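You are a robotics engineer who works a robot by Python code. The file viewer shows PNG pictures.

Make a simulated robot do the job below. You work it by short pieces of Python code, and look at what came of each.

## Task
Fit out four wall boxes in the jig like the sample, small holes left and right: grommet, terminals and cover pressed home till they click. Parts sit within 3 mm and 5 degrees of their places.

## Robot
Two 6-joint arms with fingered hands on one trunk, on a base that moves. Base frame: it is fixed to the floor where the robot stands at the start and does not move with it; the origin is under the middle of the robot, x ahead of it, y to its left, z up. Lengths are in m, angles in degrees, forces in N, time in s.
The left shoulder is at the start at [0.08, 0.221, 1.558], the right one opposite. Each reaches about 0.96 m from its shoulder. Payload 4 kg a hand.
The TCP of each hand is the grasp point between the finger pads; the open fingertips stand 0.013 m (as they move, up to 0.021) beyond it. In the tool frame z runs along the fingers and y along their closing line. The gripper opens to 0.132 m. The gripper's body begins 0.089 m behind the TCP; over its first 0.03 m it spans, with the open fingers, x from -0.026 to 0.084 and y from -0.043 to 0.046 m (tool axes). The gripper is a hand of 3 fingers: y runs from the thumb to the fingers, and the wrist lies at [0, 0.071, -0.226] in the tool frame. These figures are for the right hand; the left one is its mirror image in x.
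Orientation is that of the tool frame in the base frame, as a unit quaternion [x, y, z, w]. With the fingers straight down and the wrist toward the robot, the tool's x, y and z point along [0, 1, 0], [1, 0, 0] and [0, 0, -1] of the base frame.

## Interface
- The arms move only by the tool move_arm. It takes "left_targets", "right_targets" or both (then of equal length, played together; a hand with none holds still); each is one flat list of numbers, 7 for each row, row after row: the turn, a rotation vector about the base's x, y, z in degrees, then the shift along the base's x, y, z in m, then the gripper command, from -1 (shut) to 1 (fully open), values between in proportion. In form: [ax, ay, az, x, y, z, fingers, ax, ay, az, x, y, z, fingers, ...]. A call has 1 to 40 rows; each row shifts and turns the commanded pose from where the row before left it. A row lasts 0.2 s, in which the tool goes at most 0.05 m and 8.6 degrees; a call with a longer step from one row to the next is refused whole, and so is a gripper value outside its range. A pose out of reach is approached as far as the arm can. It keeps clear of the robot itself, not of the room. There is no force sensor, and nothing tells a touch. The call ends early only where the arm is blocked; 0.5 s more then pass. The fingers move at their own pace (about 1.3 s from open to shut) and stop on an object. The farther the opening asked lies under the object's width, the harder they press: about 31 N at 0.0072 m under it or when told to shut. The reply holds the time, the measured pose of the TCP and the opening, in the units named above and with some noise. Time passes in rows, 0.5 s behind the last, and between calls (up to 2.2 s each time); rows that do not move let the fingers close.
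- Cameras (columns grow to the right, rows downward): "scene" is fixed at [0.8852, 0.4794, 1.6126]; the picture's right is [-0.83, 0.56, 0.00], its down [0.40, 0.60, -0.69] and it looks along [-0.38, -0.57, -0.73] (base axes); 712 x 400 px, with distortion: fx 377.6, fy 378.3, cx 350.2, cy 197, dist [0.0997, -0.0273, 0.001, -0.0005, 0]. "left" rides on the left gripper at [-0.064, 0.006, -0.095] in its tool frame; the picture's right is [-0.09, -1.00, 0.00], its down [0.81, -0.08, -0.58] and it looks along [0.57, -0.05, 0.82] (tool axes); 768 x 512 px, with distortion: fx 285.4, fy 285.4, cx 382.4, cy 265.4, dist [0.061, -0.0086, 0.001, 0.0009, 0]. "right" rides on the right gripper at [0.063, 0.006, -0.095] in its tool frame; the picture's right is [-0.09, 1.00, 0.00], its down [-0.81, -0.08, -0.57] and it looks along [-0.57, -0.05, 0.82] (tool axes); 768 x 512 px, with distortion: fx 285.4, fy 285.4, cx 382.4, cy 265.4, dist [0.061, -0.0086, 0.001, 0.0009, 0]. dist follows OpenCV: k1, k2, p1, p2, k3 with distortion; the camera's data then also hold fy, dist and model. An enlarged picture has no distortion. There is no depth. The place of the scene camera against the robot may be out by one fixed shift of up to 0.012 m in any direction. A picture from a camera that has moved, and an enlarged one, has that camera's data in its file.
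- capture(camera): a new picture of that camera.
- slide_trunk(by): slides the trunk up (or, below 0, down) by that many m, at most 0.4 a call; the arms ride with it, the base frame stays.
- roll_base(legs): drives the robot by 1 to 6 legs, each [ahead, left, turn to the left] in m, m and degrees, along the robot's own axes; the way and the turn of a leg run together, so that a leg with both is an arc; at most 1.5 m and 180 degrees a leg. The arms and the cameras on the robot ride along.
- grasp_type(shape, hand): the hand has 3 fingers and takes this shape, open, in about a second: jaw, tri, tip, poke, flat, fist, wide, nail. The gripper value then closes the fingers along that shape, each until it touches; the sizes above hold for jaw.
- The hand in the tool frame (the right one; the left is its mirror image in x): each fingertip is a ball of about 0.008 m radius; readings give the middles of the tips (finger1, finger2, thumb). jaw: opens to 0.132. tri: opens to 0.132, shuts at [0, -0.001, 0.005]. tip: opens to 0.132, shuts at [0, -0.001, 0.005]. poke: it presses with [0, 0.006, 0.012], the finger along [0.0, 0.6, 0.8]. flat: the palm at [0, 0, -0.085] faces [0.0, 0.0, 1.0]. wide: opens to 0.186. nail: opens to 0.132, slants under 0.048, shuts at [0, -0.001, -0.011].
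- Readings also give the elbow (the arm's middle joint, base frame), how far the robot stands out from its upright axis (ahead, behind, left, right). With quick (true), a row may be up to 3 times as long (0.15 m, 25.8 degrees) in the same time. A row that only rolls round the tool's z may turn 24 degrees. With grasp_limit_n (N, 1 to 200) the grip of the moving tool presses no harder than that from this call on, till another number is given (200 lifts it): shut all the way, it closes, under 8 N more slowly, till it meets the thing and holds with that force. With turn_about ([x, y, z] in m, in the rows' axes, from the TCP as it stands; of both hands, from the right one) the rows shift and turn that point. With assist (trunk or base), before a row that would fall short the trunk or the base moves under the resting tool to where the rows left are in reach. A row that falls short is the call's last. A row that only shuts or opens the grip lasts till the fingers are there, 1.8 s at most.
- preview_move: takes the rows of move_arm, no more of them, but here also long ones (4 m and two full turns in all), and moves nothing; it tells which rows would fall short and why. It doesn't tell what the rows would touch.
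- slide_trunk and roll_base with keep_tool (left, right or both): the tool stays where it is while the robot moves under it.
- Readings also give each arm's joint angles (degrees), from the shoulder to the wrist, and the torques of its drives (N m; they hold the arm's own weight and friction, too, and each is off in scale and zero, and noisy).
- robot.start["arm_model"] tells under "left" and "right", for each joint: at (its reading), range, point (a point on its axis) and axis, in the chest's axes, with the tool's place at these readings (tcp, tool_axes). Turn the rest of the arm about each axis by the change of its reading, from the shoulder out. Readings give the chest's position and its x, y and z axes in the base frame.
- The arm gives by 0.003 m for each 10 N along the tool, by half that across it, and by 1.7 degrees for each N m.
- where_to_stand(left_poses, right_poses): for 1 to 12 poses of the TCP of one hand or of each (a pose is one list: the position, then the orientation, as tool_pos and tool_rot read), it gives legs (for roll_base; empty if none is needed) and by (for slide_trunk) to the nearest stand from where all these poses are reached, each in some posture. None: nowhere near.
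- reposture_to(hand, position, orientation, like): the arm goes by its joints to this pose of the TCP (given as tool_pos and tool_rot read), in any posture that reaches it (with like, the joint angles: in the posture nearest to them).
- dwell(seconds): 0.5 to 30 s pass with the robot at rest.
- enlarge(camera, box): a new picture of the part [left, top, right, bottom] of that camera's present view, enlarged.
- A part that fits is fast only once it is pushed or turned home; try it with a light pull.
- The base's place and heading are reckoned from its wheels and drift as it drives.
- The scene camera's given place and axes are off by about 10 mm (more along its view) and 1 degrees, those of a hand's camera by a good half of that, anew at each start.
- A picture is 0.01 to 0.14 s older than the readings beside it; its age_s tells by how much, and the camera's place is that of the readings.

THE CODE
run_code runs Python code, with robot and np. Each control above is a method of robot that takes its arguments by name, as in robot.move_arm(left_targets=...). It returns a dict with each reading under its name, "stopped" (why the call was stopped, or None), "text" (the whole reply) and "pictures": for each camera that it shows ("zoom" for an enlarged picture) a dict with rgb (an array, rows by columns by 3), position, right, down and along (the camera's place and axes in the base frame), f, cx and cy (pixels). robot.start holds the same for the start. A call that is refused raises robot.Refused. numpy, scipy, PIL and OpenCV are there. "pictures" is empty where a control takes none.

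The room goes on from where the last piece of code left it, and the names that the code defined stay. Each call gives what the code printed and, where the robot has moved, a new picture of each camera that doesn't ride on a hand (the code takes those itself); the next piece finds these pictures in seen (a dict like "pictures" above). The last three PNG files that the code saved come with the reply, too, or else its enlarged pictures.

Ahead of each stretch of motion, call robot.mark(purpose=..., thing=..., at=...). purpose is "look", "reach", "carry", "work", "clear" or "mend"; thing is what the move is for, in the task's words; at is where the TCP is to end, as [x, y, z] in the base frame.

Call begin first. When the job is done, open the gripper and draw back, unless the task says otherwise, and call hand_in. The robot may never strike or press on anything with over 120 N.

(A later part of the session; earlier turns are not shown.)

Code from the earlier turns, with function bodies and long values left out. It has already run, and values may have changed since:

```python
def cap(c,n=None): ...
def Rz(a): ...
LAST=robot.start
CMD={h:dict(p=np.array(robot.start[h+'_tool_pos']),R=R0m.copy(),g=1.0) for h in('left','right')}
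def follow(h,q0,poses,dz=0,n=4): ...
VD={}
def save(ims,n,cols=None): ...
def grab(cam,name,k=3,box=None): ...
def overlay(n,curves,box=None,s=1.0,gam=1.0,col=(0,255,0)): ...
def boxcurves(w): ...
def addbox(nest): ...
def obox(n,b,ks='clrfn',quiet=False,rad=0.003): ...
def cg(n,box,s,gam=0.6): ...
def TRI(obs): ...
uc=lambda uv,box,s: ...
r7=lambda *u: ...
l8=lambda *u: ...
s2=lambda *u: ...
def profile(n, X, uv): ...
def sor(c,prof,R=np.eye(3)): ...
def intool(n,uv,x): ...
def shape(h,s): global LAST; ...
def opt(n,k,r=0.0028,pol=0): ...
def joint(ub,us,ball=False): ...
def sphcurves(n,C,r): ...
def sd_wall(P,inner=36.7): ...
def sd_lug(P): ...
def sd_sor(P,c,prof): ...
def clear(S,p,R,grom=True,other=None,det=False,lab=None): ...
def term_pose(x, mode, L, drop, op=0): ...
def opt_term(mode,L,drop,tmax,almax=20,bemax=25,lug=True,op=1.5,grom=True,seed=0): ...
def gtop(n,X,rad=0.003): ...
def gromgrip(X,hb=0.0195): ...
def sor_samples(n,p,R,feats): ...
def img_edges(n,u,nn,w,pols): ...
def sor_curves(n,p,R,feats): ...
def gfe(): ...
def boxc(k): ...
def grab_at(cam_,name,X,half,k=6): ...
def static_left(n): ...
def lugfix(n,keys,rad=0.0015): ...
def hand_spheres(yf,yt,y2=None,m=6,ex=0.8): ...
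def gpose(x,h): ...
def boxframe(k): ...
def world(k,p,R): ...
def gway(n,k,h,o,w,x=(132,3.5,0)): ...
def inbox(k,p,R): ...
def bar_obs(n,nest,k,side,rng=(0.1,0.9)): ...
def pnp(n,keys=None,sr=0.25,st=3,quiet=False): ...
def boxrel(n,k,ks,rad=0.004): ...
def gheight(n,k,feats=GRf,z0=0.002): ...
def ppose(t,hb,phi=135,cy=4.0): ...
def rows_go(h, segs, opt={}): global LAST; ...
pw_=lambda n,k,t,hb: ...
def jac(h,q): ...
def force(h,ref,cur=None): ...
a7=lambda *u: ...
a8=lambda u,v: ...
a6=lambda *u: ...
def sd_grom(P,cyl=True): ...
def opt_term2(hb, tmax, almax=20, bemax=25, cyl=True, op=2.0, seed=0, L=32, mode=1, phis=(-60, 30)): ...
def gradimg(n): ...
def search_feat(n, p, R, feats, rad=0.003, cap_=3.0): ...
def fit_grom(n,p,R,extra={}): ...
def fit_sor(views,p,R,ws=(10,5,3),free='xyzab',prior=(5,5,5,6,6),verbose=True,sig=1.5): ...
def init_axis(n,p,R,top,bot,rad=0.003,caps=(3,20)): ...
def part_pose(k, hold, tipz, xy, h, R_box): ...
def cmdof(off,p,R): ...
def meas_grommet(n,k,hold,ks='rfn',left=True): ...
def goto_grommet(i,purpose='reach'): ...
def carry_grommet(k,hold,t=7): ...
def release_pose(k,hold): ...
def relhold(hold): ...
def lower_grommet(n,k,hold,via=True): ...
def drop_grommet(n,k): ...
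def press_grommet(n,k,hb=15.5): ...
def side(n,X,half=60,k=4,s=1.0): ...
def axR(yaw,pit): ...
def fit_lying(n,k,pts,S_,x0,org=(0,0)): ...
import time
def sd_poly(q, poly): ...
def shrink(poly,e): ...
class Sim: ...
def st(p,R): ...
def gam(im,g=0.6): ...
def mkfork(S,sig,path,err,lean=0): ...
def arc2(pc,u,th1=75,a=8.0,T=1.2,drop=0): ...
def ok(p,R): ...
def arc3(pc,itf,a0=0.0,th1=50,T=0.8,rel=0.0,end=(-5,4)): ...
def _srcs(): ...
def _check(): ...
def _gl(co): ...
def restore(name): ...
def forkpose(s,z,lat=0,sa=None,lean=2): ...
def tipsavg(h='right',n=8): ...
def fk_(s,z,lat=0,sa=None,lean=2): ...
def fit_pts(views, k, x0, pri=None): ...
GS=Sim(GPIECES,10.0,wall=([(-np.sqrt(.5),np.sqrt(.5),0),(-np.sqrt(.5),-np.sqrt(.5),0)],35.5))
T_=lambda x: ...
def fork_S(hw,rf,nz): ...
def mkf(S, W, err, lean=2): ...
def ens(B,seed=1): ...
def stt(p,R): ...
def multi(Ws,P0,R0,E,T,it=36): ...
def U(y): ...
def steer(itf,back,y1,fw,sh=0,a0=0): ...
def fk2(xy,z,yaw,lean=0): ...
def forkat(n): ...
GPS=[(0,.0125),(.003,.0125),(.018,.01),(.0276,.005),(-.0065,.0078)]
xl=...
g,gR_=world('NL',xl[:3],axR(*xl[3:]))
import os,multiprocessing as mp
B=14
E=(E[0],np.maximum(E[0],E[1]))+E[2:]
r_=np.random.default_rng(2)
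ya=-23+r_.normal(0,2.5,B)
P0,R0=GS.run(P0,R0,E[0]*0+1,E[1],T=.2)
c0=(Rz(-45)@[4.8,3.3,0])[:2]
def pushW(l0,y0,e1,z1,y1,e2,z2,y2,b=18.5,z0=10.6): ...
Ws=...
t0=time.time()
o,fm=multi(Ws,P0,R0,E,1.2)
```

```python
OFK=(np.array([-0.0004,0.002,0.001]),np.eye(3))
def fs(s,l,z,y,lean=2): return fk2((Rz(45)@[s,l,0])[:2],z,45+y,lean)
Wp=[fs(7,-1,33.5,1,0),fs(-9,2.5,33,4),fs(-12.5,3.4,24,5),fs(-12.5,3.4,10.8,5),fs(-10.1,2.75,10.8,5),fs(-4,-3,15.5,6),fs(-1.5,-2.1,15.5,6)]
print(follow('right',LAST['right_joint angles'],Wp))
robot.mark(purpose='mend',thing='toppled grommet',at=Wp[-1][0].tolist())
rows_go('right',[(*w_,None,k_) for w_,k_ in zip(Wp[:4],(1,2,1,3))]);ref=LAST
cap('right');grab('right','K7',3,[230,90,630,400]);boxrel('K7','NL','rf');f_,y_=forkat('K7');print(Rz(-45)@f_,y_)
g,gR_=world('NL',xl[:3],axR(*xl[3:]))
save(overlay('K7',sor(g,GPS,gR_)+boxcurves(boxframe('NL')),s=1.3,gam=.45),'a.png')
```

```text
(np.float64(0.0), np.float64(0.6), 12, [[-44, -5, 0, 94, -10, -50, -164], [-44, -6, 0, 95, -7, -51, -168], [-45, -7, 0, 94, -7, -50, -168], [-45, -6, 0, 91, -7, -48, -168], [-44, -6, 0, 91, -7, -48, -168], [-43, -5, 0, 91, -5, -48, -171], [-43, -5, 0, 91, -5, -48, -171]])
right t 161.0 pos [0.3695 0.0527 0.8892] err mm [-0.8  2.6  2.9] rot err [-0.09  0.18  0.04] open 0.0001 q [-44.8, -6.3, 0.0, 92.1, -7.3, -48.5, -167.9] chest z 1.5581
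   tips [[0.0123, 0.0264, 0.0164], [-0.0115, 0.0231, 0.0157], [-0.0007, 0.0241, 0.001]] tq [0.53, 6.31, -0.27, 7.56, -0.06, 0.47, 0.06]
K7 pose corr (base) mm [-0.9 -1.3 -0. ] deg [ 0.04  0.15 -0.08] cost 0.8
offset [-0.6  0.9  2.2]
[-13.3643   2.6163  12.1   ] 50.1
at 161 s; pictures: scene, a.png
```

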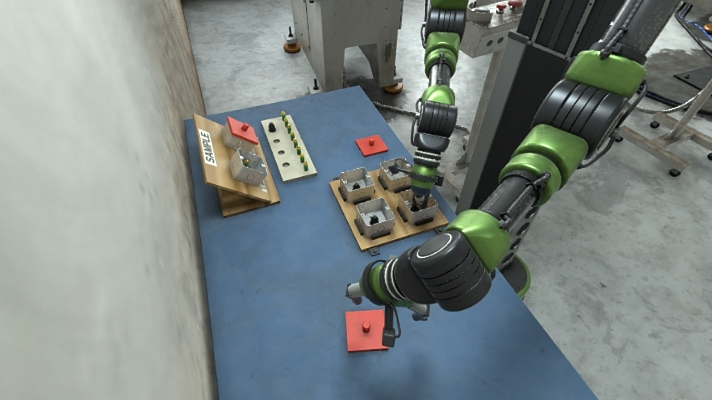

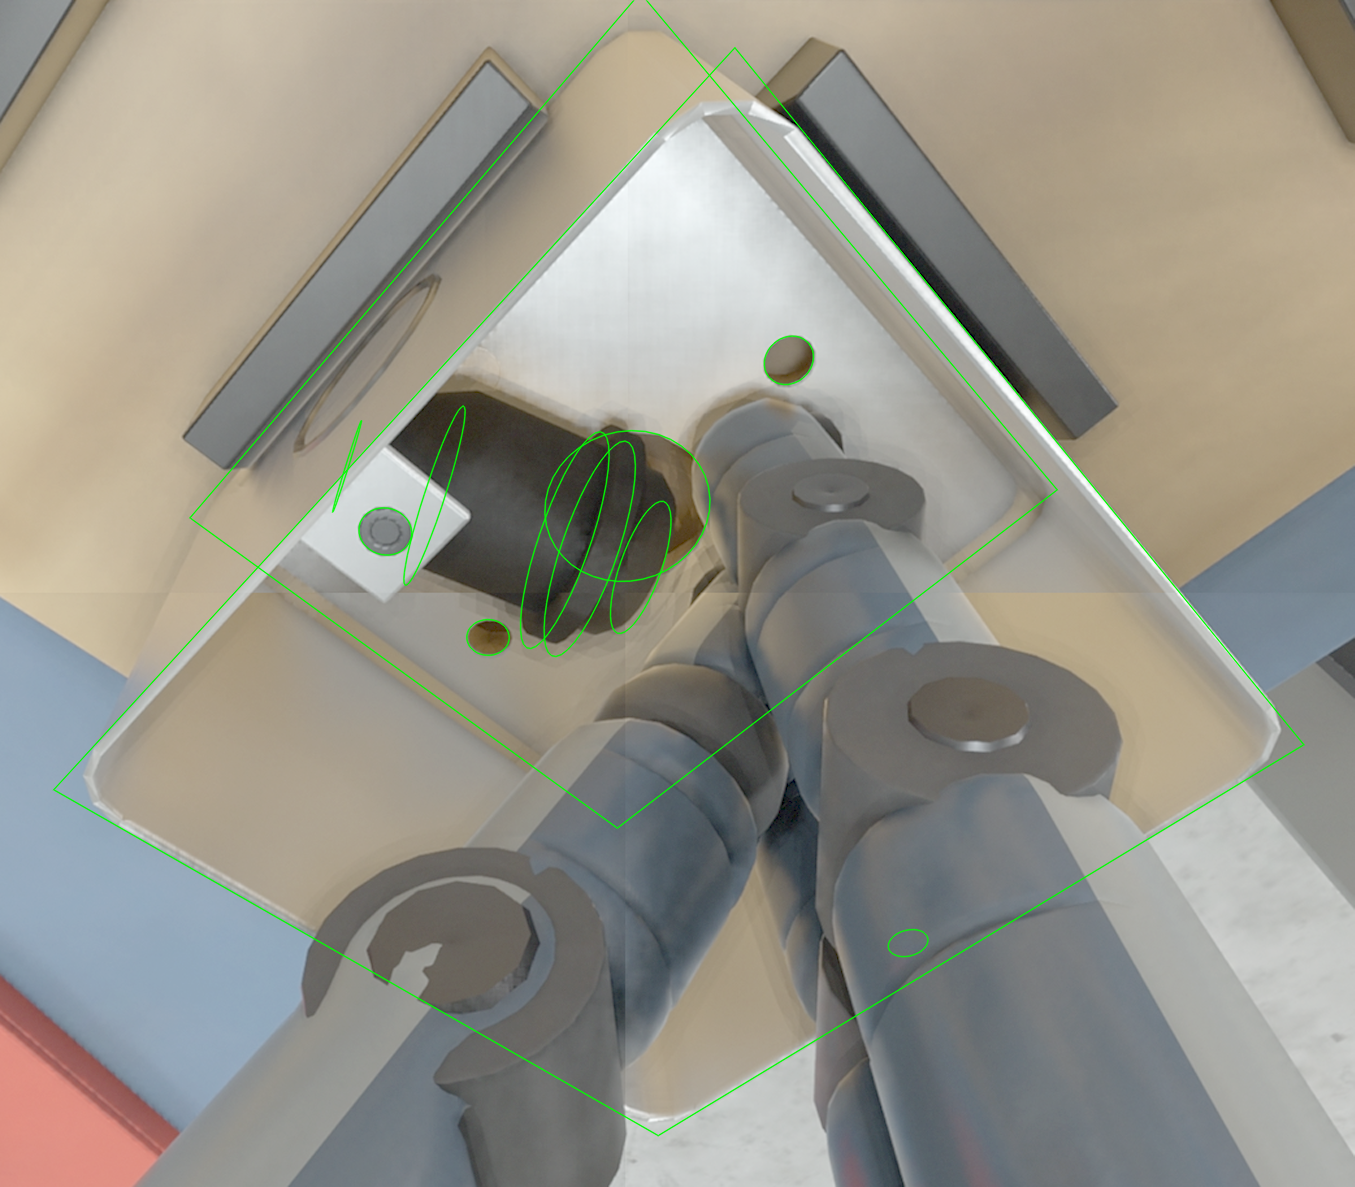

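```python
OFK=(np.array([-0.0005,0.0013,0.0018]),np.eye(3))
rows_go('right',[(*fs(-10.6,2.1,10.8,5),None,1),(*fs(-4.2,-3.3,15.3,5.5),None,4),(*fs(-2,-2.3,15.5,5.5),None,1)])
print(force('right',ref))
cap('right');grab('right','K8',3,[230,90,630,400]);boxrel('K8','NL','rf');f_,y_=forkat('K8');print(Rz(-45)@f_,y_)
g,gR_=world('NL',Rz(45)@[11.5,-1,13.9],axR(45,-9))
save(overlay('K8',sor(g,GPS,gR_)+boxcurves(boxframe('NL')),s=1.3,gam=.45),'a.png')
grab('scene','K8s',6,[395,185,445,225]);save(overlay('K8s',sor(g,GPS,gR_)+boxcurves(boxframe('NL')),box=np.array([110,40,380,287]),s=3,gam=.5),'b.png')
```

```text
right t 162.6 pos [0.3822 0.0554 0.8929] err mm [-0.   4.   2.7] rot err [-0.09  0.45  0.15] open 0.0001 q [-43.6, -4.9, 0.0, 91.3, -5.8, -48.9, -170.3] chest z 1.5581
   tips [[0.0123, 0.0264, 0.0164], [-0.0115, 0.0231, 0.0157], [-0.0007, 0.0241, 0.001]] tq [0.11, 8.21, -0.21, 7.39, -0.12, 0.4, 0.08]
(array([ 0.2,  0.3, -1.4]), array([-0.48,  1.57, -0.62, -0.02, -0.07,  0.04]))
K8 pose corr (base) mm [-2.  -0.9 -0.2] deg [-0.01 -0.    0.02] cost 0.6
offset [-1.2  1.6  1.2]
[-2.4749 -1.6263 15.1   ] 50.5
at 163 s; pictures: scene, a.png, b.png
```

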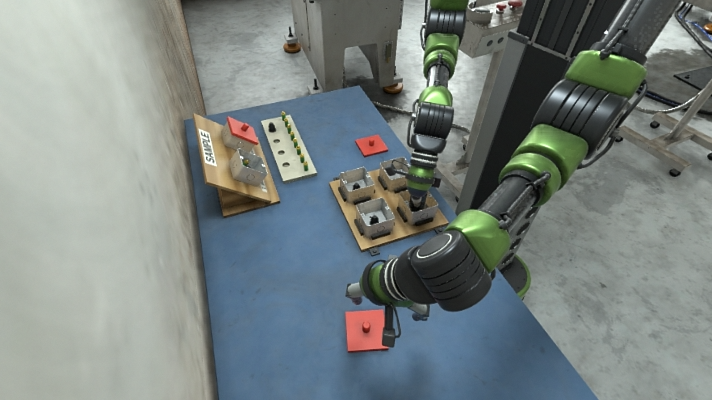

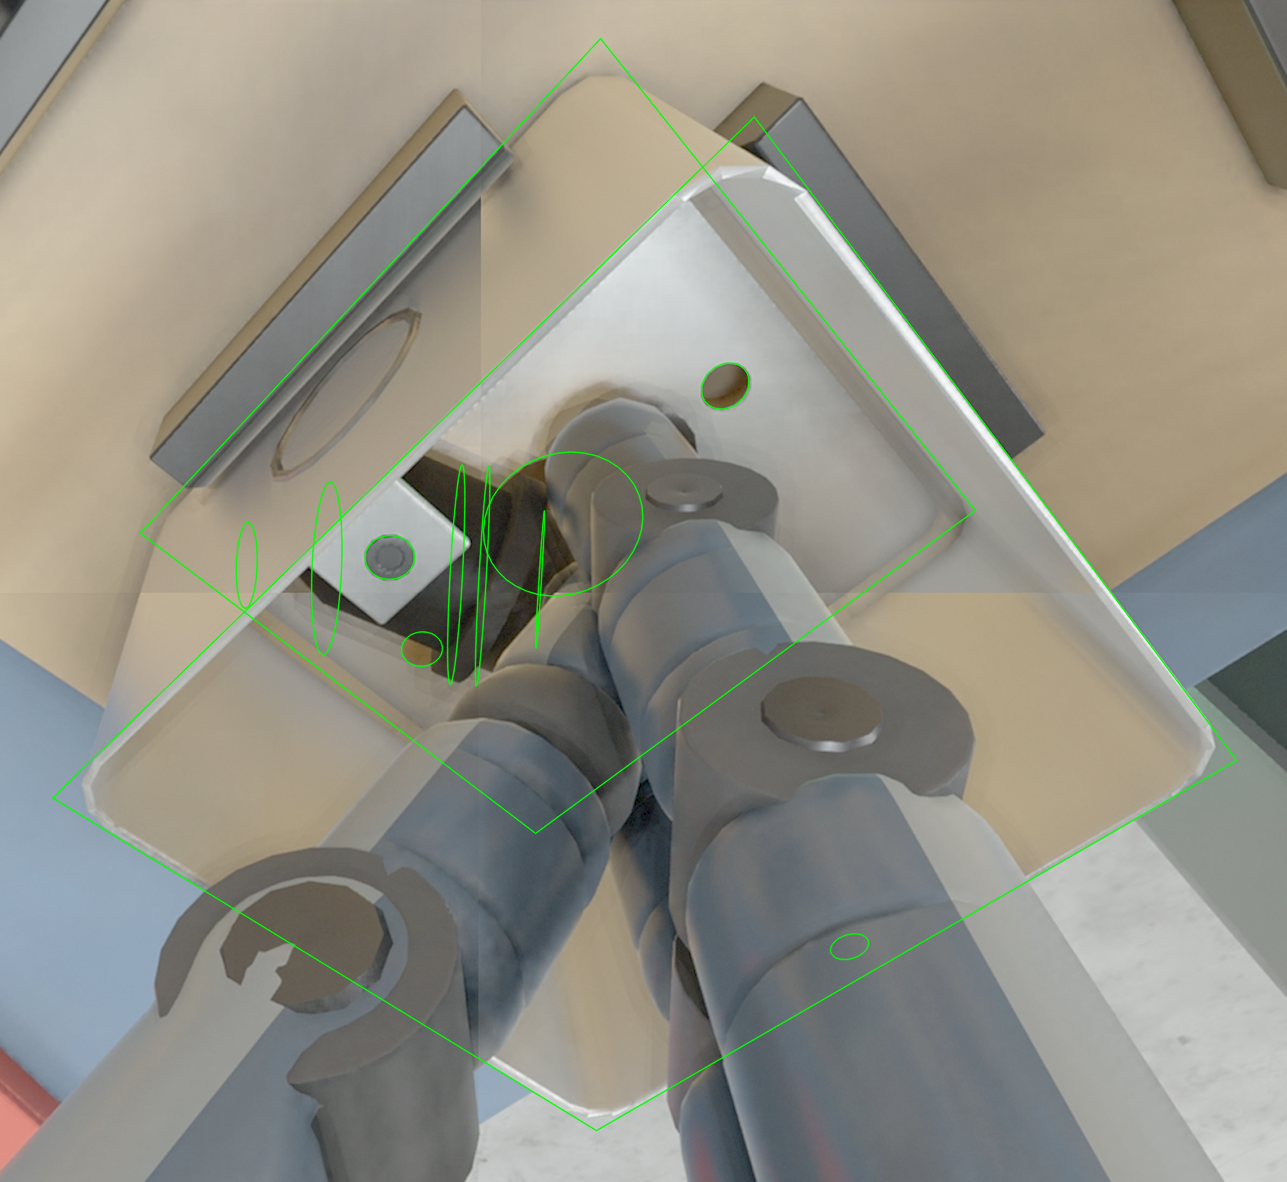

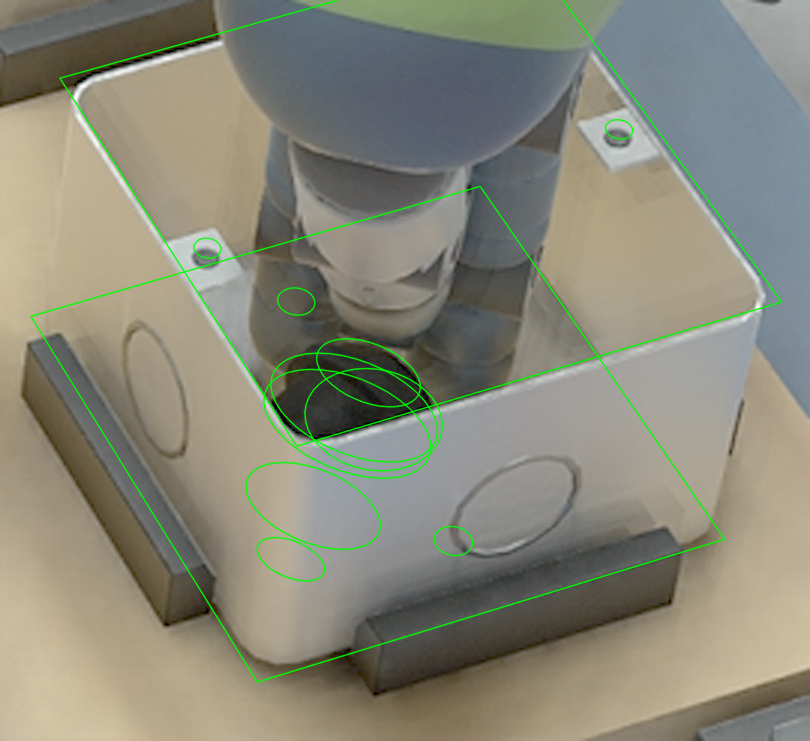

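```python
grab('right','K8z',6,[350,200,445,285]);VD['K8z']=VD['K8']
save(cg('K8z',[0,0,9999,9999],1.5,0.4),'a.png')
```

```text
at 163 s; pictures: a.png
```

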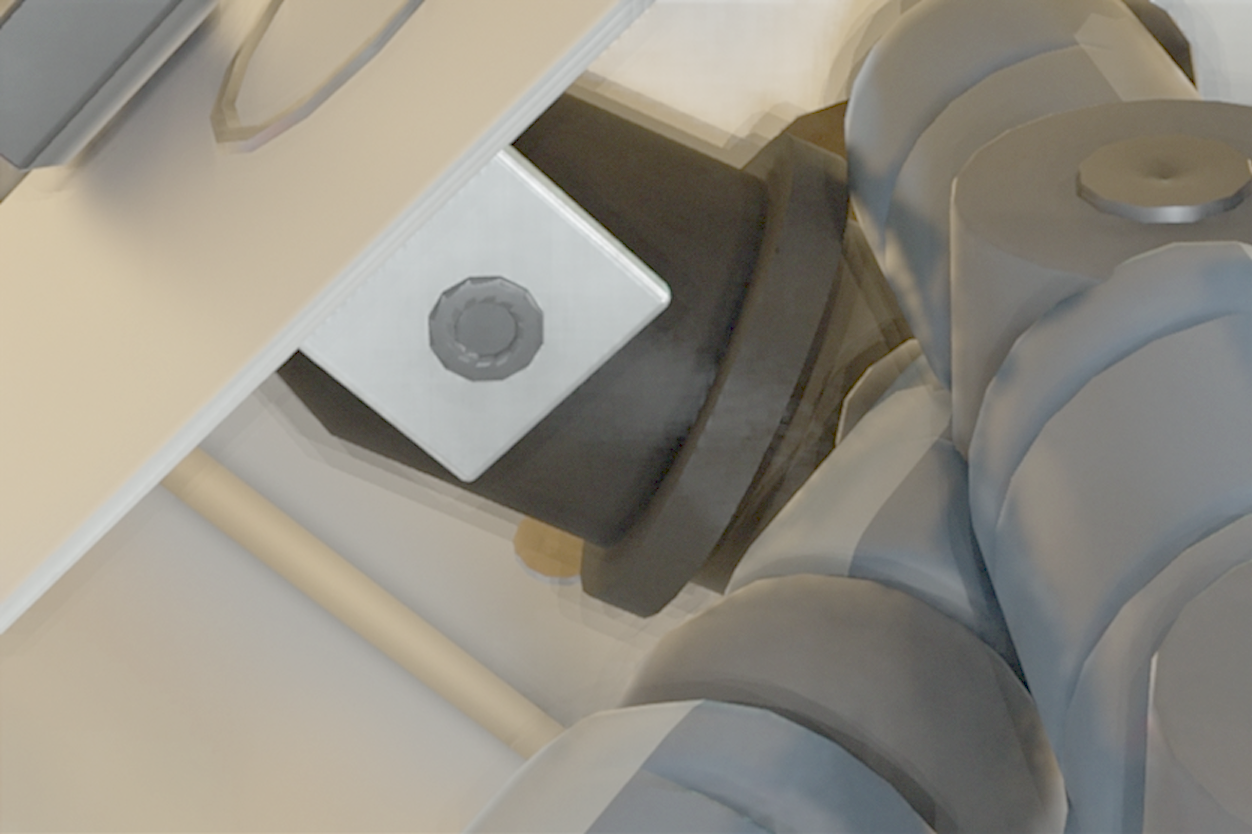

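```python
xl=fit_pts({'K8z':(1.5,{('cyl',3,18,9.9):[(565,92),(745,172),(340,438),(583,539)],(18,9.9):[(333,435)],(3,12.4):[(790,134),(583,590),(790,200),(760,290),(715,395),(660,490)],(0,12.4):[(650,617),(700,565),(760,460),(810,345),(838,255)]})},'NL',[8,5,13.8,24,-9],pri=[5,5,.7,10,3])
g,gR_=world('NL',xl[:3],axR(*xl[3:]));print(Rz(-45)@xl[:3],xl[:3]+27.6*axR(*xl[3:])[:,2])
save([overlay('K8z',sor(g,GPS,gR_)+boxcurves(boxframe('NL')),box=np.array([0,0,9999,9999]),s=1.1,gam=.4),overlay('K8s',sor(g,GPS,gR_)+boxcurves(boxframe('NL')),box=np.array([110,40,380,287]),s=3,gam=.5)],'a.png')
```

```text
[ 6.5  6.9 13.6 21.7 -8.8] [-0.   0.1  0.6 -0.2  2.   0.5  0.8  1.4  0.3 -1.  -6.  -1.2  0.3  1.   0.9 -0.7 -0.3  0.4 -0.3 -0.2  0.1]
[ 9.4569  0.246  13.5719] [31.8592 16.9394  9.3574]
at 163 s; pictures: a.png
```

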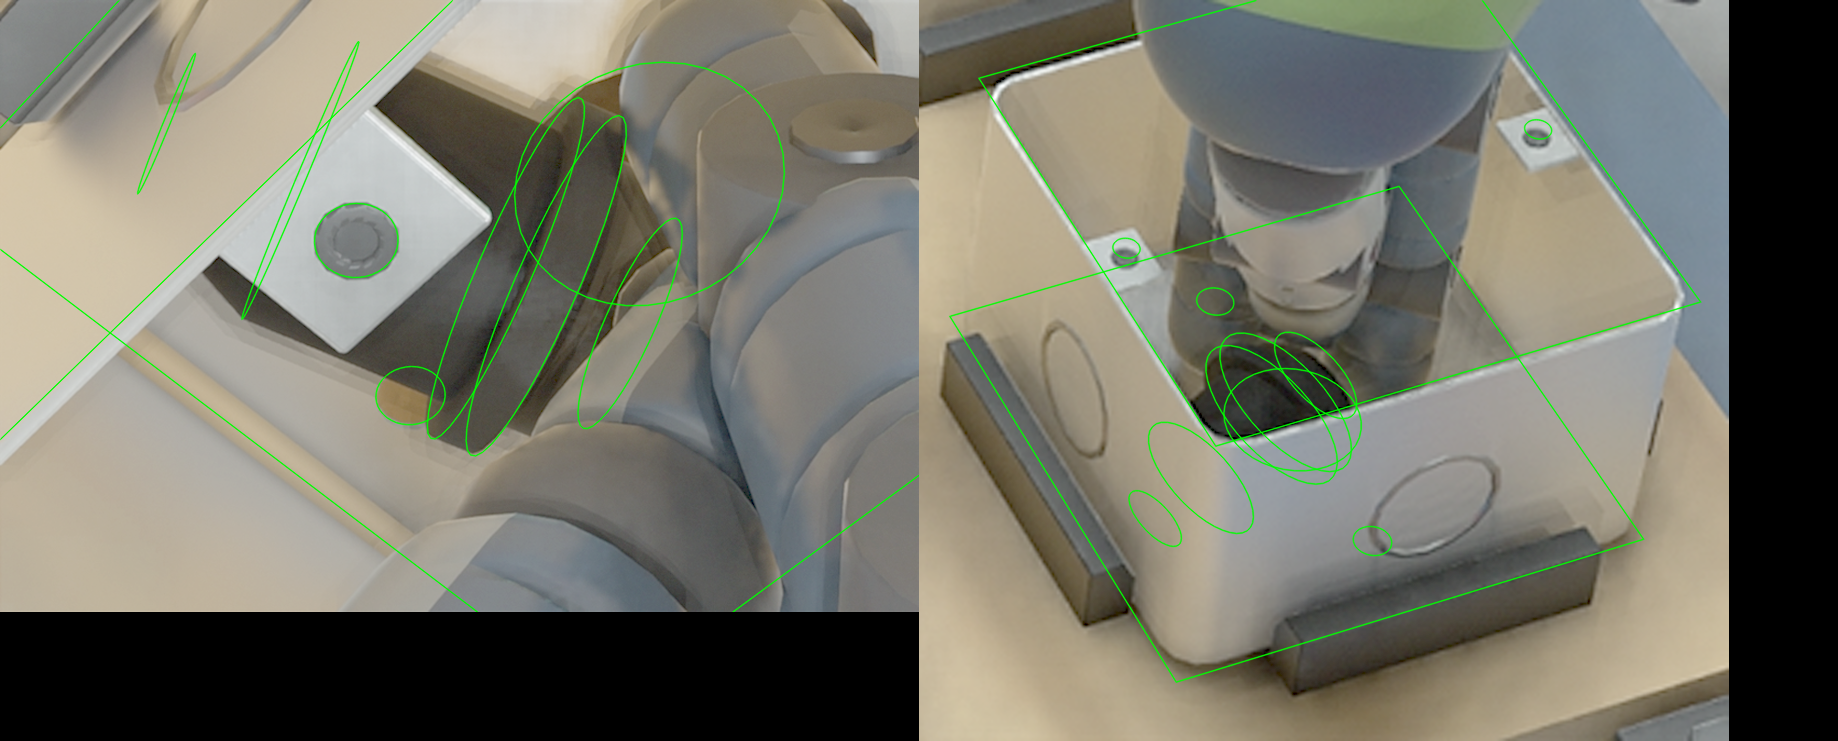

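```python
B=14;E=ens(B,7);E=(np.linspace(.4,1.1,B),)+E[1:];E=(E[0],np.maximum(E[0],E[1]))+E[2:];r_=np.random.default_rng(2)
GS.wall=(GS.wall[0],35.0)
P0=np.array([[9.46,0.25,13.95]]*B)+r_.normal(0,.25,(B,3))*[1,1,0];R0=np.array([axR(-23.3+r_.normal(0,1),-9.3) for _ in range(B)]);P0,R0=GS.run(P0,R0,E[0]*0+1,E[1],T=.2);print(stt(P0,R0).round(1).T)
def twist(aV,z0,y0,y1,pe,zend=0,mid=None):
    c=np.array([9.46,.25]);d=aV+2.3;s0=c+d*U(-23.3);ym=(y1-23.3)/2;pm=(c+pe)/2 if mid is None else np.array(mid)
    s1=pm+d*U(-23.3+(y1-y0)/2);s2=np.array(pe)+d*U(-23.3+y1-y0)
    return [(0,*s0,31.5,y0),(.15,*s0,z0,y0),(.5,*s1,z0+zend/2,(y0+y1)/2),(.85,*s2,z0+zend,y1),(1.0,*s2,33,y1),(1.15,*s2,33,y1)]
Ws=[twist(12,24.5,-23,4,(9.8,0)),twist(12,25.7,-23,4,(9.8,0)),twist(11,24.8,-23,3,(12.5,0),mid=(10.3,0)),twist(11,25.7,-23,3,(12.5,0),mid=(10.3,0)),twist(14,24.3,-23,4,(10,-2)),twist(9,26,-23,3,(13,0),mid=(10.5,0))]
t0=time.time();o,fm=multi(Ws,P0,R0,E,1.15,it=50);print(time.time()-t0)
for oo,ff in zip(o,fm): print(oo.round(0).astype(int).T[[0,1,3,4]],ff.round(0))
```

```text
[[  9.5   6.5   8.9   8.1   9.1   9.5   9.5   9.5   7.3   7.    9.7   9.6   9.4   8.6]
 [  0.2  -2.6  -0.5  -2.   -0.6   0.5   0.1   0.3  -3.7  -3.7   0.3   0.3   0.5  -1.3]
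 [ 14.   12.9  13.9  13.7  13.9  14.   14.   14.   13.6  13.5  14.   14.   14.   13.8]
 [-24.1 -21.9 -23.1 -20.4 -23.  -22.1 -25.3 -22.2 -19.3 -22.1 -23.1 -22.1 -23.2 -21. ]
 [ -9.3  -5.5  -9.2  -8.2  -9.2  -9.3  -9.3  -9.3  -8.   -7.6  -9.3  -9.3  -9.3  -8.9]]
25.606816053390503
[[  9  10  11  10  12   9  10   9  10  11  10  12   9  11]
 [ -1   2   1   0   3   0   0   0   1   2   8   8   2   1]
 [ 12 -20 -14 -16 -18  -6  -8  -1 -15 -25  -8 -13  -7 -16]
 [-16  -9  -9  -9  -9 -17  -9 -12  -9  -9  -9  -9  -9  -9]] [20. 55. 68. 61. 50. 46. 46. 29. 61. 57. 25. 33. 21. 71.]
[[ 11  11  10  11  11   9  11   9  11  12   9  11   8  11]
 [  0   3  -1   2   1   1  -1   1   3   3   0  -1  -1   3]
 [  0 -24 -10 -18 -13 -10  -6  -4 -18 -25   2  -9  -6 -17]
 [-10  -9  -9  -9  -9 -12  -9  -8  -9  -9  -9  -9  -7  -9]] [ 9. 41. 44. 40. 30. 28. 21. 15. 36. 39.  5. 21.  5. 45.]
[[ 12  12  12  12  13  11  12  11  11  12  13  13  10  12]
 [ -1   4   5   3   4   0   1   1   1   4   7   9   8   2]
 [  6 -26 -15 -24 -16  -3 -11  -3 -21 -32 -11 -13 -10 -14]
 [-10  -9  -9  -9  -9 -15  -9 -11  -9  -9  -9  -9  -9  -9]] [25. 49. 52. 50. 38. 45. 31. 32. 53. 51. 26. 24. 20. 60.]
[[ 12  12  11  12  13  11  12  12  12  12  13  13  13  12]
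 [  0   3   0   3   4   0   2   1   2   4   2   4   7   4]
 [  3 -22 -14 -24 -16  -3 -13  -8 -15 -31 -10 -14 -16 -14]
 [-14  -9  -9  -9  -9  -8  -9 -10  -9  -9  -9  -9  -9  -9]] [11. 40. 42. 41. 27. 32. 22. 20. 34. 39. 24. 17. 12. 42.]
[[  9  12  11  11  13   9  13   9  10  12  10  10   9  11]
 [ -4   4   5   2   6  -1   7   1   1   4   6   0   3   2]
 [ 12 -27 -18 -19 -21  -9 -20 -12 -16 -31  -5  -6  -8 -26]
 [-16  -9  -9  -9  -9  -6  -9 -12  -9  -9  -9 -15  -9  -9]] [19. 50. 50. 49. 35. 44. 32. 28. 52. 49. 19. 22. 15. 65.]
[[ 12  11  12  11  12  11  10  11  12  12  12  12  11  11]
 [  0   2   0   0   0   1   3   0   2   3   1   1  -1   1]
 [  0 -22  -3 -15 -11 -11 -10  -8 -21 -31  -7  -6  -7 -14]
 [-13  -9  -7  -9  -9  -5  -9 -19  -9  -9  -9  -9  -9  -9]] [15. 39. 45. 48. 32. 40. 10. 21. 46. 46. 25. 24. 14. 64.]
at 163 s; pictures: none, as the robot has not moved
```

```python
def clampW(ysw,slide_,yend,itf,zs=16.5,Wl=35.0,ye=12.7,back=6.8):
    def fp(y,dy,it_,z,fy):
        stem=np.array([Wl,ye+dy])-33.6*U(y)+5*U(y+90);return (*(stem-(back-it_)*U(fy)),z,fy)
    P=[(-0.6,-2.9,15.1,50.5),fp(24,0,itf,zs,40),fp((24+ysw)/2,0,itf,zs+1,45),fp(ysw,0,itf,zs+1,50),fp(ysw,slide_,itf,zs+1,50),fp(yend,slide_,itf*0.7,zs,44),fp(yend,slide_,-2.5,zs,44),fp(yend,slide_,-2.5,zs,44)]
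    return [(t,*(Rz(-45)@[x,y,0])[:2],z,fy-45) for t,(x,y,z,fy) in zip((0,.2,.45,.7,1.1,1.3,1.45,1.55),P)]
B=12;E=ens(B,7);E=(np.linspace(.4,1.15,B),)+E[1:];E=(E[0],np.maximum(E[0],E[1]))+E[2:]
P0=np.array([[9.6,0.4,13.95]]*B);R0=np.array([axR(-23.3,-9.3)]*B)
Ws=[clampW(50,12,41.5,1.2),clampW(50,12,41.5,0.3),clampW(50,12,41.5,2.2),clampW(54,12,41.5,1.2),clampW(50,12,41.5,1.2,zs=14.5)];print(np.array(Ws[0]).round(1))
t0=time.time();o,fm=multi(Ws,P0,R0,E,1.55,it=44);print(time.time()-t0)
for oo,ff in zip(o,fm): print(oo.round(0).astype(int).T[[0,1,3,4]],ff.round(0))
```

```text
[[  0.   -2.5  -1.6  15.1   5.5]
 [  0.2  -1.4   1.4  16.5  -5. ]
 [  0.4  -4.4  -6.1  17.5   0. ]
 [  0.7  -5.8 -14.2  17.5   5. ]
 [  1.1   2.7  -5.7  17.5   5. ]
 [  1.3   3.   -0.1  16.5  -1. ]
 [  1.4  -0.3  -0.1  16.5  -1. ]
 [  1.6  -0.3  -0.1  16.5  -1. ]]
28.332464456558228
[[ 18   8  13  16  17  15  16  18  17  19  18  19]
 [  9   2   2  16   7   5  15  14  13   9  13  13]
 [-43 -51 -68 -45 -46 -45 -48 -50 -36 -40 -54 -58]
 [ -9  -1  -2   1  -9  -9   0  -9  -9  -9  -9  -9]] [ 12. 107.  96.  35.  20.  32.  32.  17.  16.  34.  27.  13.]
[[ 19  13  18  16  19  17  16  17  16  14  18  17]
 [ 10   4   8  16  12   7  16  10   9   4  14  10]
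 [-62 -43 -43 -45 -36 -43 -47 -32 -32 -53 -57 -35]
 [ -9  -9  -8   0  -9  -9  -1  -9  -9  -8  -9  -9]] [ 6. 24. 18. 32. 19. 17. 29. 18. 16. 35. 21. 24.]
[[ 16  18  18  17  18  16  17  19  14  16  11  17]
 [  7  10   8  15   8   6  15  10   5   6   2   7]
 [-40 -39 -51 -47 -39 -44 -48 -30 -33 -40 -62 -39]
 [ -9  -9  -9   1  -9  -9   1  -9  -9  -9  -3  -9]] [19. 87. 39. 39. 19. 35. 36.  7. 29. 35. 83. 16.]
[[ 17  18  12  16  15  11  16  18  18  19  16  19]
 [  7  10   1  16   5   4  16  14  13  10  16  13]
 [-42 -37 -69 -46 -47 -50 -48 -56 -58 -31 -47 -59]
 [ -9  -9   1  -1  -9  -2  -3  -9  -9  -9   1  -9]] [ 17. 102.  96.  43.  28.  69.  32.  27.  14.  34.  48.  22.]
[[ 13  17  18  15  13  17  13  10  18  13  10  12]
 [  3   7   8   5   3   7   4   2   8   2   3   2]
 [-35 -45 -44 -47 -67 -39 -48 -62 -48 -69 -60 -66]
 [ -9  -9  -9  -9  14  -9  -9   1  -9  15   0  12]] [ 69.  29.  20.  24. 110.  44.  73.  87.  18. 110.  98.  88.]
at 163 s; pictures: none, as the robot has not moved
```

```python
def rollW(c,y0,ths,yaws,ts,itf=2.0,a0=1.2,end=(-10,4),rel=0.0,fy=0):
    # c: flange centre (box frame) lying at -9.3 deg
    pt=np.array(c,float)+0.95*U(y0);y_0=np.interp(0,ths,yaws);pu=pt-3*U(y_0);P=[]
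    def fp(th,y,it_):
        t=np.radians(th);R2=np.array([[np.cos(t),-np.sin(t)],[np.sin(t),np.cos(t)]])
        if th<0: v=R2@[0,22.6];xy=pt+(v[0]+a0-0.5)*U(y)
        else: v=R2@[3,22.6];xy=pu+(v[0]+a0-0.5)*U(y)
        return (*xy,1.2+v[1]+6.5-it_+rel*max(th,0)/50,y+fy)
    P.append((0,*fp(-9.3,y0,-1.5)))
    for t in np.linspace(ts[0],ts[-1],13): P.append((t,*fp(np.interp(t,ts,ths),np.interp(t,ts,yaws),itf)))
    l=P[-1];d=end[0]*U(yaws[-1]);P.append((l[0]+.3,l[1]+d[0],l[2]+d[1],l[3]+end[1],l[4]));P.append((l[0]+.45,*P[-1][1:]));return np.array(P)
def tosim(P): P=np.array(P,float);P[:,1:3]=P[:,1:3]@Rz(-45)[:2,:2].T;P[:,4]-=45;return P
B=14;E=ens(B,7);E=(np.linspace(.4,1.15,B),)+E[1:];E=(E[0],np.maximum(E[0],E[1]))+E[2:];r_=np.random.default_rng(4)
c=(7.2,11.2);P0=np.array([Rz(-45)@[c[0],c[1],13.95]]*B)+r_.normal(0,.3,(B,3))*[1,1,0];R0=np.array([axR(19.5-45+r_.normal(0,1),-9.3) for _ in range(B)])
ts=(.12,.25,.7,1.1)
Ws=[tosim(rollW(c,19.5,(-9.3,-3,12,50),(19.5,22,51,51),ts,**kw)) for kw in(dict(),dict(itf=3),dict(a0=0.3),dict(a0=2.2),dict(itf=1.3))]
t0=time.time();o,fm=multi(Ws,P0,R0,E,1.55,it=50);print(time.time()-t0)
for j,(oo,ff) in enumerate(zip(o,fm)):
    pm,am=GS.out[17];pm,am=pm[j*B:j*B+B],am[j*B:j*B+B];print('mid yaw',np.degrees(np.arctan2(am[:,1],am[:,0])).round(0),'th',np.degrees(np.arcsin(am[:,2])).round(0));print(oo.round(0).astype(int).T[[0,1,4]],ff.round(0))
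```

```text
33.392335176467896
mid yaw [23. 19. 20. 21. 21. 23. 22. 22. 21. 21. 25. 20. 21. 25.] th [10. 12. 15. 13. 14. 15.  8. 14. 11. 13. 15. 10. 10. 13.]
[[ 0  0 -1  0  0  0  0  0 -1  0 -1 -1 -1 -1]
 [ 0  0  0  0  0  0  0  0  0  0  0  1  0  0]
 [90 90 69 75 76 75 75 74 68 74 72 68 70 70]] [43. 44. 41. 25. 35. 40. 29. 45. 52. 36. 33. 35. 27. 48.]
mid yaw [20. 19. 20. 23. 21. 24. 24. 24. 20. 21. 26. 18. 25. 25.] th [12. 14. 15. 15. 17. 16.  9. 15. 10. 16. 16. 12. 13. 12.]
[[ 0  0 -1  0  0  0 -1 -1 -1 -1 -1 -1 -1 -2]
 [ 0  0  0  0  0  0  1  0  0  0  0  0  1  0]
 [90 75 16 75 76 75 66 71 69 71 70 69 66 59]] [59. 54. 67. 34. 48. 47. 51. 54. 70. 51. 48. 52. 46. 73.]
mid yaw [25. 22. 22. 23. 24. 25. 23. 27. 25. 25. 27. 23. 21. 27.] th [11. 12. 15. 14. 15. 15.  9. 15. 12. 14. 15. 11. 11. 15.]
[[ 0  0  0  0  0  0  0 -1 -1 -1 -1 -1 -1 -1]
 [ 0  0  0  0  0  0  0  0  0  0  0  0  0  0]
 [90 74 74 76 76 76 75 70 68 71 71 70 69 68]] [37. 45. 40. 22. 28. 37. 24. 39. 43. 30. 30. 23. 19. 42.]
mid yaw [19. 17. 17. 18. 18. 21. 20. 20. 18. 18. 22. 17. 18. 20.] th [ 9. 12. 15. 11. 11. 14.  8. 13. 10. 11. 15.  9.  9. 12.]
[[ 0  0 -1  0  0 -1 -1  0 -1  0 -1 -1 -1 -1]
 [ 0  0  1  0  0  0  0  0  0  0  0  0  0  0]
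 [90 90 68 75 75 72 72 75 69 75 71 71 71 70]] [49. 43. 46. 28. 41. 37. 37. 45. 53. 42. 40. 40. 35. 57.]
mid yaw [20. 19. 23. 19. 19. 21. 17. 20. 20. 20. 25. 18. 18. 25.] th [ 9.  9. 12. 12. 13. 15.  7. 12.  9. 11. 14.  9.  9. 13.]
[[ 0  0  0  0  0 -1  0  0 -1 -1 -1  0  0 -1]
 [ 0  0  0  0  0  0  0  0  1  0  0  0  0  0]
 [90 74 74 75 76 71 76 74 69 72 71 73 73 68]] [17. 30. 42. 12. 26. 39. 20. 33. 30. 28. 30. 18. 13. 41.]
at 163 s; pictures: none, as the robot has not moved
```

```python
B=12;E=ens(B,9);E=(np.linspace(.4,1.15,B),)+E[1:];E=(E[0],np.maximum(E[0],E[1]),E[2],E[3]*0.5)
P0=np.array([[9.6,0.4,13.95]]*B);R0=np.array([axR(-23.3,-9.3)]*B)
def sideW(dx,dy,dz): return tosim([(0,-1.2,-3.3,15.1,43),(.05,-.6,-2.9,15.1,43),(.7,-.6+dx,-2.9+dy,15.1+dz,43),(.8,-.6+dx,-2.9+dy,15.1+dz,43),(1.0,-2.6+dx,-4+dy,19+dz,40),(1.5,-2.6+dx,-4+dy,19+dz,40)])
Ws=[sideW(0,4.5,0),sideW(0,4.5,2),sideW(-1,4.5,2),sideW(-1,4.5,0),sideW(0.7,4.5,1)]
t0=time.time();o,fm=multi(Ws,P0,R0,E,1.5,it=44);print(time.time()-t0)
for oo,ff in zip(o,fm): print((oo[:,:2]@Rz(45)[:2,:2].T).T.round(1),(oo[:,3]+45).round(0),ff.round(0))
```

```text
20.86310362815857
[[ 7.5  7.5  6.5  7.6  7.3  7.4  7.4  7.5  7.2  7.3  5.7  6.5]
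 [ 8.6  9.1 10.9  8.4  9.2  8.9  8.4  9.4  8.4  9.1 12.4 10.2]] [21. 20. 22. 23. 20. 22. 24. 22. 20. 20. 23. 25.] [19. 20. 20. 23. 23. 32. 28. 32. 25. 26. 32. 33.]
[[ 7.4  7.5  6.4  6.7  4.9  3.9  4.1  4.1  3.9  4.2  4.2  4.1]
 [10.9 11.4 12.9 10.9 16.3 19.2 18.3 18.8 18.5 19.6 18.5 18.2]] [23. 19. 21. 20. 17. 15. 14. 14. 14. 13. 13. 14.] [ 5.  8.  4.  6.  8. 11.  6.  7.  7.  9.  6.  6.]
[[ 6.6  3.5  5.2  4.   2.5  3.3  2.7  2.3  3.6  2.3  3.1  2.9]
 [10.9 18.1 14.2 18.5 20.5 18.9 21.4 20.9 18.4 20.9 20.5 21.1]] [20. 16. 17. 14. 16. 15. 12. 14. 14. 14. 12. 12.] [ 5.  8.  4.  6.  8. 11.  6.  7.  7.  9.  6.  6.]
[[ 6.6  6.7  5.9  6.4  6.4  6.9  6.4  5.5  6.9  5.7  5.2  6.1]
 [11.3 11.3 11.8 10.8 11.2  8.8  9.4 12.   8.1 11.7 11.9 10. ]] [19. 21. 20. 20. 21. 24. 26. 23. 24. 23. 25. 25.] [13. 21. 20. 23. 31. 16. 21. 23. 22. 21. 20. 28.]
[[ 7.1  7.1  4.6  6.1  7.1  4.5  3.7  4.4  4.1  4.1  4.4  4.2]
 [11.1 12.3 18.  12.8 11.4 19.9 20.1 20.  19.1 20.2 18.7 18. ]] [22. 21. 17. 21. 22. 12. 14. 13. 14. 13. 13. 14.] [ 7. 10.  6. 10. 15. 17. 11. 12. 14. 20. 16. 18.]
at 163 s; pictures: none, as the robot has not moved
```

```python
c_=CMD['right'];d_=boxframe('NL')[1]@np.array([-0.6,4.6,0.5])/1000
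rows_go('right',[(c_['p']+d_,None,None,6)])
print(force('right',ref))
cap('right');grab('right','K9',3,[230,90,630,400]);boxrel('K9','NL','rf');print(forkat('K9'))
grab('right','K9z',6,[350,200,445,285]);VD['K9z']=VD['K9']
g,gR_=world('NL',[6.4,11.2,13.9],axR(20,-9))
save(cg('K9z',[0,0,9999,9999],1.5,0.4),'a.png');save(overlay('K9',sor(g,GPS,gR_)+boxcurves(boxframe('NL')),s=1.0,gam=.45),'b.png')
```

```text
right t 164.2 pos [0.3825 0.0592 0.8931] err mm [-0.3  3.2  2.4] rot err [-0.09  0.45  0.15] open 0.0001 q [-44.0, -4.3, 0.0, 90.8, -6.2, -49.0, -169.8] chest z 1.5581
   tips [[0.0123, 0.0264, 0.0164], [-0.0115, 0.0231, 0.0157], [-0.0007, 0.0241, 0.001]] tq [0.06, 8.63, -0.5, 7.28, -0.15, 0.44, 0.05]
(array([-0.1,  0.3, -1.2]), array([-0.59,  1.86, -0.75, -0.01, -0.09,  0.02]))
K9 pose corr (base) mm [-1.2 -0.9 -0.3] deg [ 0.02  0.08 -0.04] cost 0.4
offset [-0.6  1.6  1.4]
(array([-0.7,  1.8, 15.7]), np.float64(50.5))
at 164 s; pictures: scene, a.png, b.png
```

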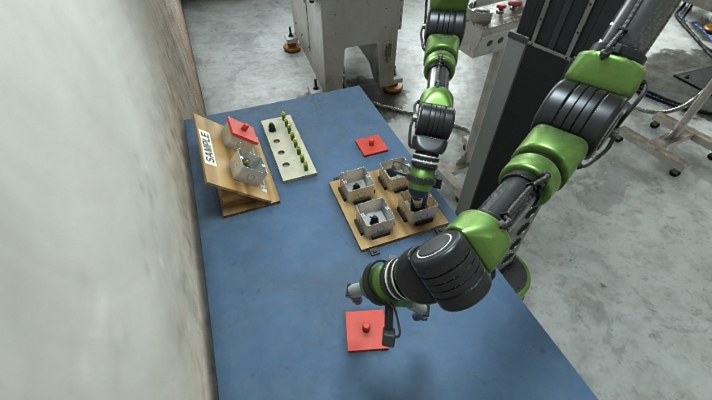

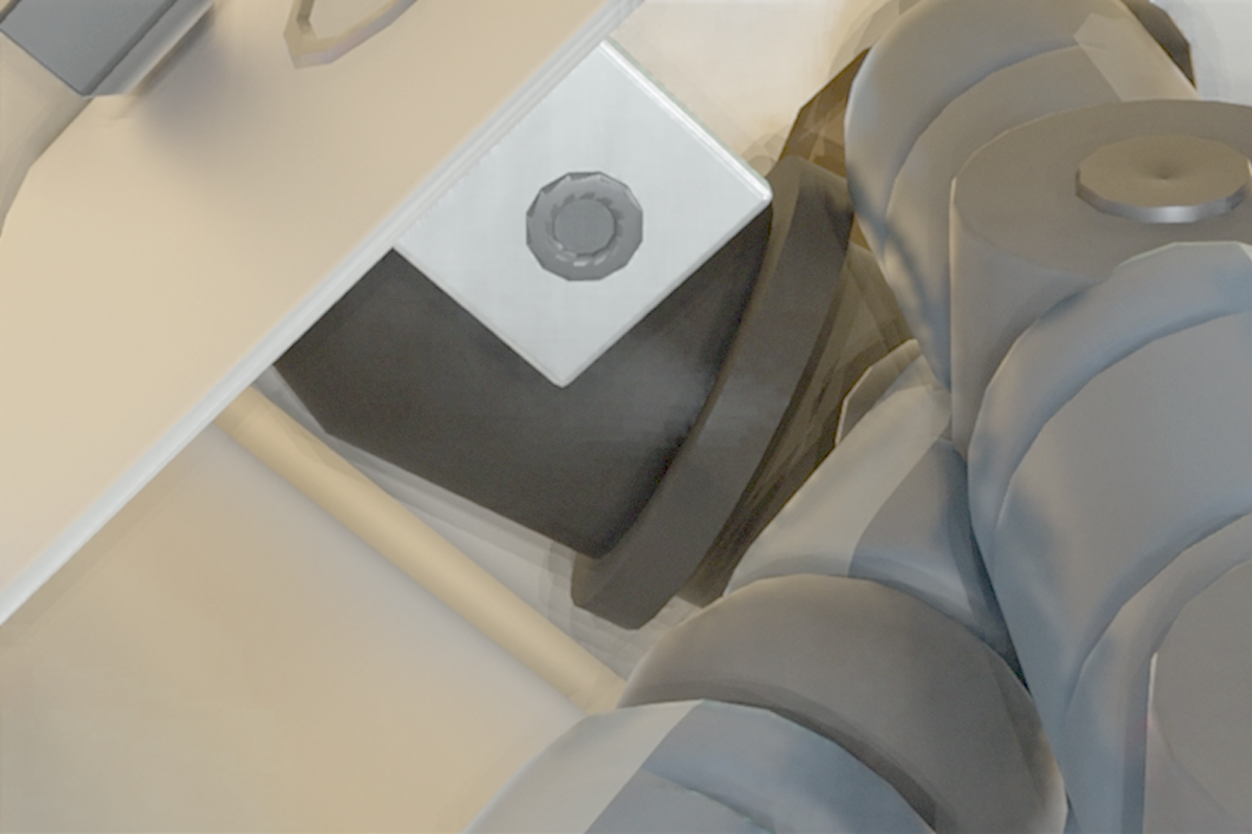

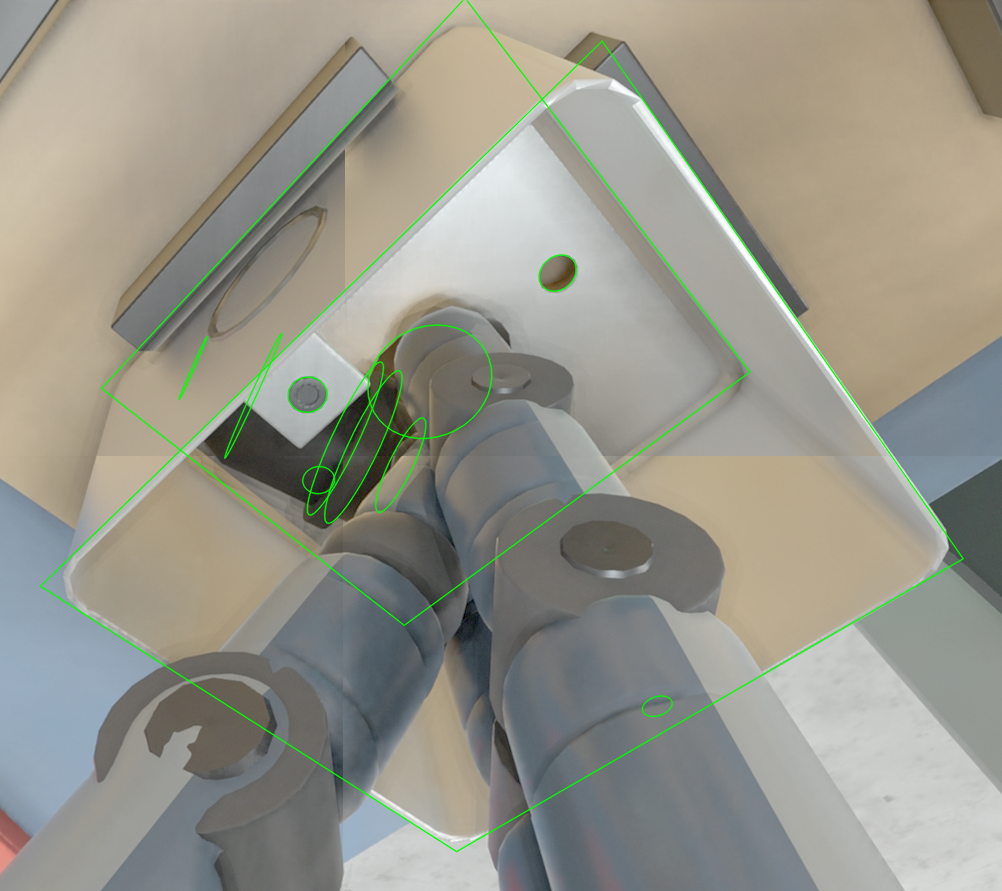

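```python
xl=fit_pts({'K9z':(1.5,{('cyl',3,18,9.9):[(335,436),(590,556)],(18,9.9):[(327,432)],(3,12.4):[(795,155),(574,600),(755,290),(715,400),(660,495)],(0,12.4):[(638,629),(695,572),(760,465),(810,355),(845,255)]})},'NL',[6.4,11.4,13.9,20,-9.3],pri=[5,5,.4,10,2])
print(xl[:3]+27.6*axR(*xl[3:])[:,2])
B=14;E=ens(B,17);E=(np.linspace(.4,1.15,B),)+E[1:];E=(E[0],np.maximum(E[0],E[1]))+E[2:];r_=np.random.default_rng(4)
c=xl[:2];y0=xl[3];P0=np.array([Rz(-45)@[c[0],c[1],13.95]]*B)+r_.normal(0,.3,(B,3))*[1,1,0];R0=np.array([axR(y0-45+r_.normal(0,1),-9.3) for _ in range(B)])
Ws=[tosim(rollW(c,y0,(-9.3,-3,12,50),yw,ts,**kw)) for yw,kw in(((y0,y0+2,50,50),dict(a0=.6)),((y0,y0+2,43,48),dict(a0=.6)),((y0,y0+10,48,50),dict(a0=.6)),((y0,y0+2,50,50),dict(a0=.6,end=(-7,-1))),((y0,y0+2,50,50),dict(a0=-.5)))]
t0=time.time();o,fm=multi(Ws,P0,R0,E,1.55,it=50);print(time.time()-t0)
for j,(oo,ff) in enumerate(zip(o,fm)):
    pm,am=GS.out[17];pm,am=pm[j*B:j*B+B],am[j*B:j*B+B];print('mid yaw',np.degrees(np.arctan2(am[:,1],am[:,0])).round(0)+45,'th',np.degrees(np.arcsin(am[:,2])).round(0));print(oo.round(0).astype(int).T[[0,1,2,4]],ff.round(0))
```

```text
[ 5.9 12.4 14.1 19.8 -9.9] [-0.3  0.2 -0.2 -0.4 -0.2 -5.8 -0.4 -3.2 -0.3  1.7  2.6  1.3  0.4 -0.1  0.2  0.4 -0.  -0.3]
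[31.4656 21.6369  9.3059]
24.860123872756958
mid yaw [62. 62. 60. 63. 62. 59. 61. 59. 54. 59. 62. 59. 59. 61.] th [12. 12. 14. 13. 18. 11. 10. 11.  7. 12. 13. 11. 10. 15.]
[[ 1  0 -2 -2 -1 -1 -1 -2 -2  2 -2 -2 -2 -2]
 [ 0  0  2  1  2  2  0  1  2 -3  1  1  2  0]
 [11  9  6  6  6  6  5  6  6 11  6  6  6  6]
 [ 0 14 52 51 55 51 71 55 51  0 55 55 54 55]] [47. 33. 27. 41. 27. 33. 35. 33. 34. 29. 33. 33. 27. 33.]
mid yaw [56. 60. 58. 59. 57. 58. 57. 59. 53. 56. 55. 58. 59. 58.] th [13. 12. 15. 13. 15. 12. 11. 14. 10. 13. 14. 13. 12. 15.]
[[  0  -3  -2  -2   1  -2  -1  -2  -2   8  -2  -2  -2  -2]
 [  1 -14   1   1  -2   2   0   1   1  -2   1   1   2   0]
 [  9  13   6   6  11   6   6   6   6  14   6   6   6   6]
 [ 15  18  57  56   3  56  67  57  56   3  55  54  55  61]] [58. 31. 25. 39. 29. 31. 36. 32. 34. 29. 34. 33. 28. 34.]
mid yaw [63. 64. 60. 64. 62. 61. 63. 63. 57. 58. 61. 61. 61. 61.] th [13. 12. 13. 13. 16. 11. 10. 14.  9. 11. 14. 12. 12. 15.]
[[-2 -1 -2 -2 -2 -2 -1 -2 -2 -1 -2 -2 -2 -2]
 [ 0  1  1  1  1  1  0  0  1  1  1  1  1  0]
 [ 6  6  6  6  6  6  6  6  6  6  6  6  6  6]
 [57 66 61 56 59 59 69 60 60 61 55 60 58 61]] [49. 29. 23. 40. 22. 30. 35. 37. 34. 27. 30. 33. 25. 33.]
mid yaw [62. 62. 60. 63. 62. 59. 61. 59. 54. 59. 62. 59. 59. 61.] th [12. 12. 14. 13. 18. 11. 10. 11.  7. 12. 13. 11. 10. 15.]
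[[-2 -1 -3 -3 -2 -2 -2 -3 -1 -3 -3 -3 -2 -3]
 [ 2  4  3  2  4  3  2  3  4  4  3  3  3  0]
 [ 8  9  9  9  9  9  8  9  9  9  9  9  9  7]
 [59 69 64 61 68 67 54 62 63 66 63 62 65 39]] [47. 33. 27. 41. 27. 33. 35. 33. 34. 29. 33. 33. 27. 33.]
mid yaw [63. 63. 61. 59. 62. 53. 63. 59. 55. 59. 57. 60. 59. 59.] th [12. 12. 14. 12. 18.  7. 11. 12.  6. 13. 11. 12. 10. 13.]
[[ 0  0 -2 -2 -1 -2 -1 -2  1  1 -1 -2 -2 -1]
 [ 2  0  2  1  1  1  0  1  4 -1  2  1  1  2]
 [ 8  4  6  6  6  6  5  6  9 10  6  6  6  6]
 [15 75 51 55 65 61 72 56  7  7 58 55 61 58]] [44. 24. 23. 34. 21. 28. 31. 29. 39. 19. 32. 27. 24. 33.]
at 164 s; pictures: none, as the robot has not moved
```

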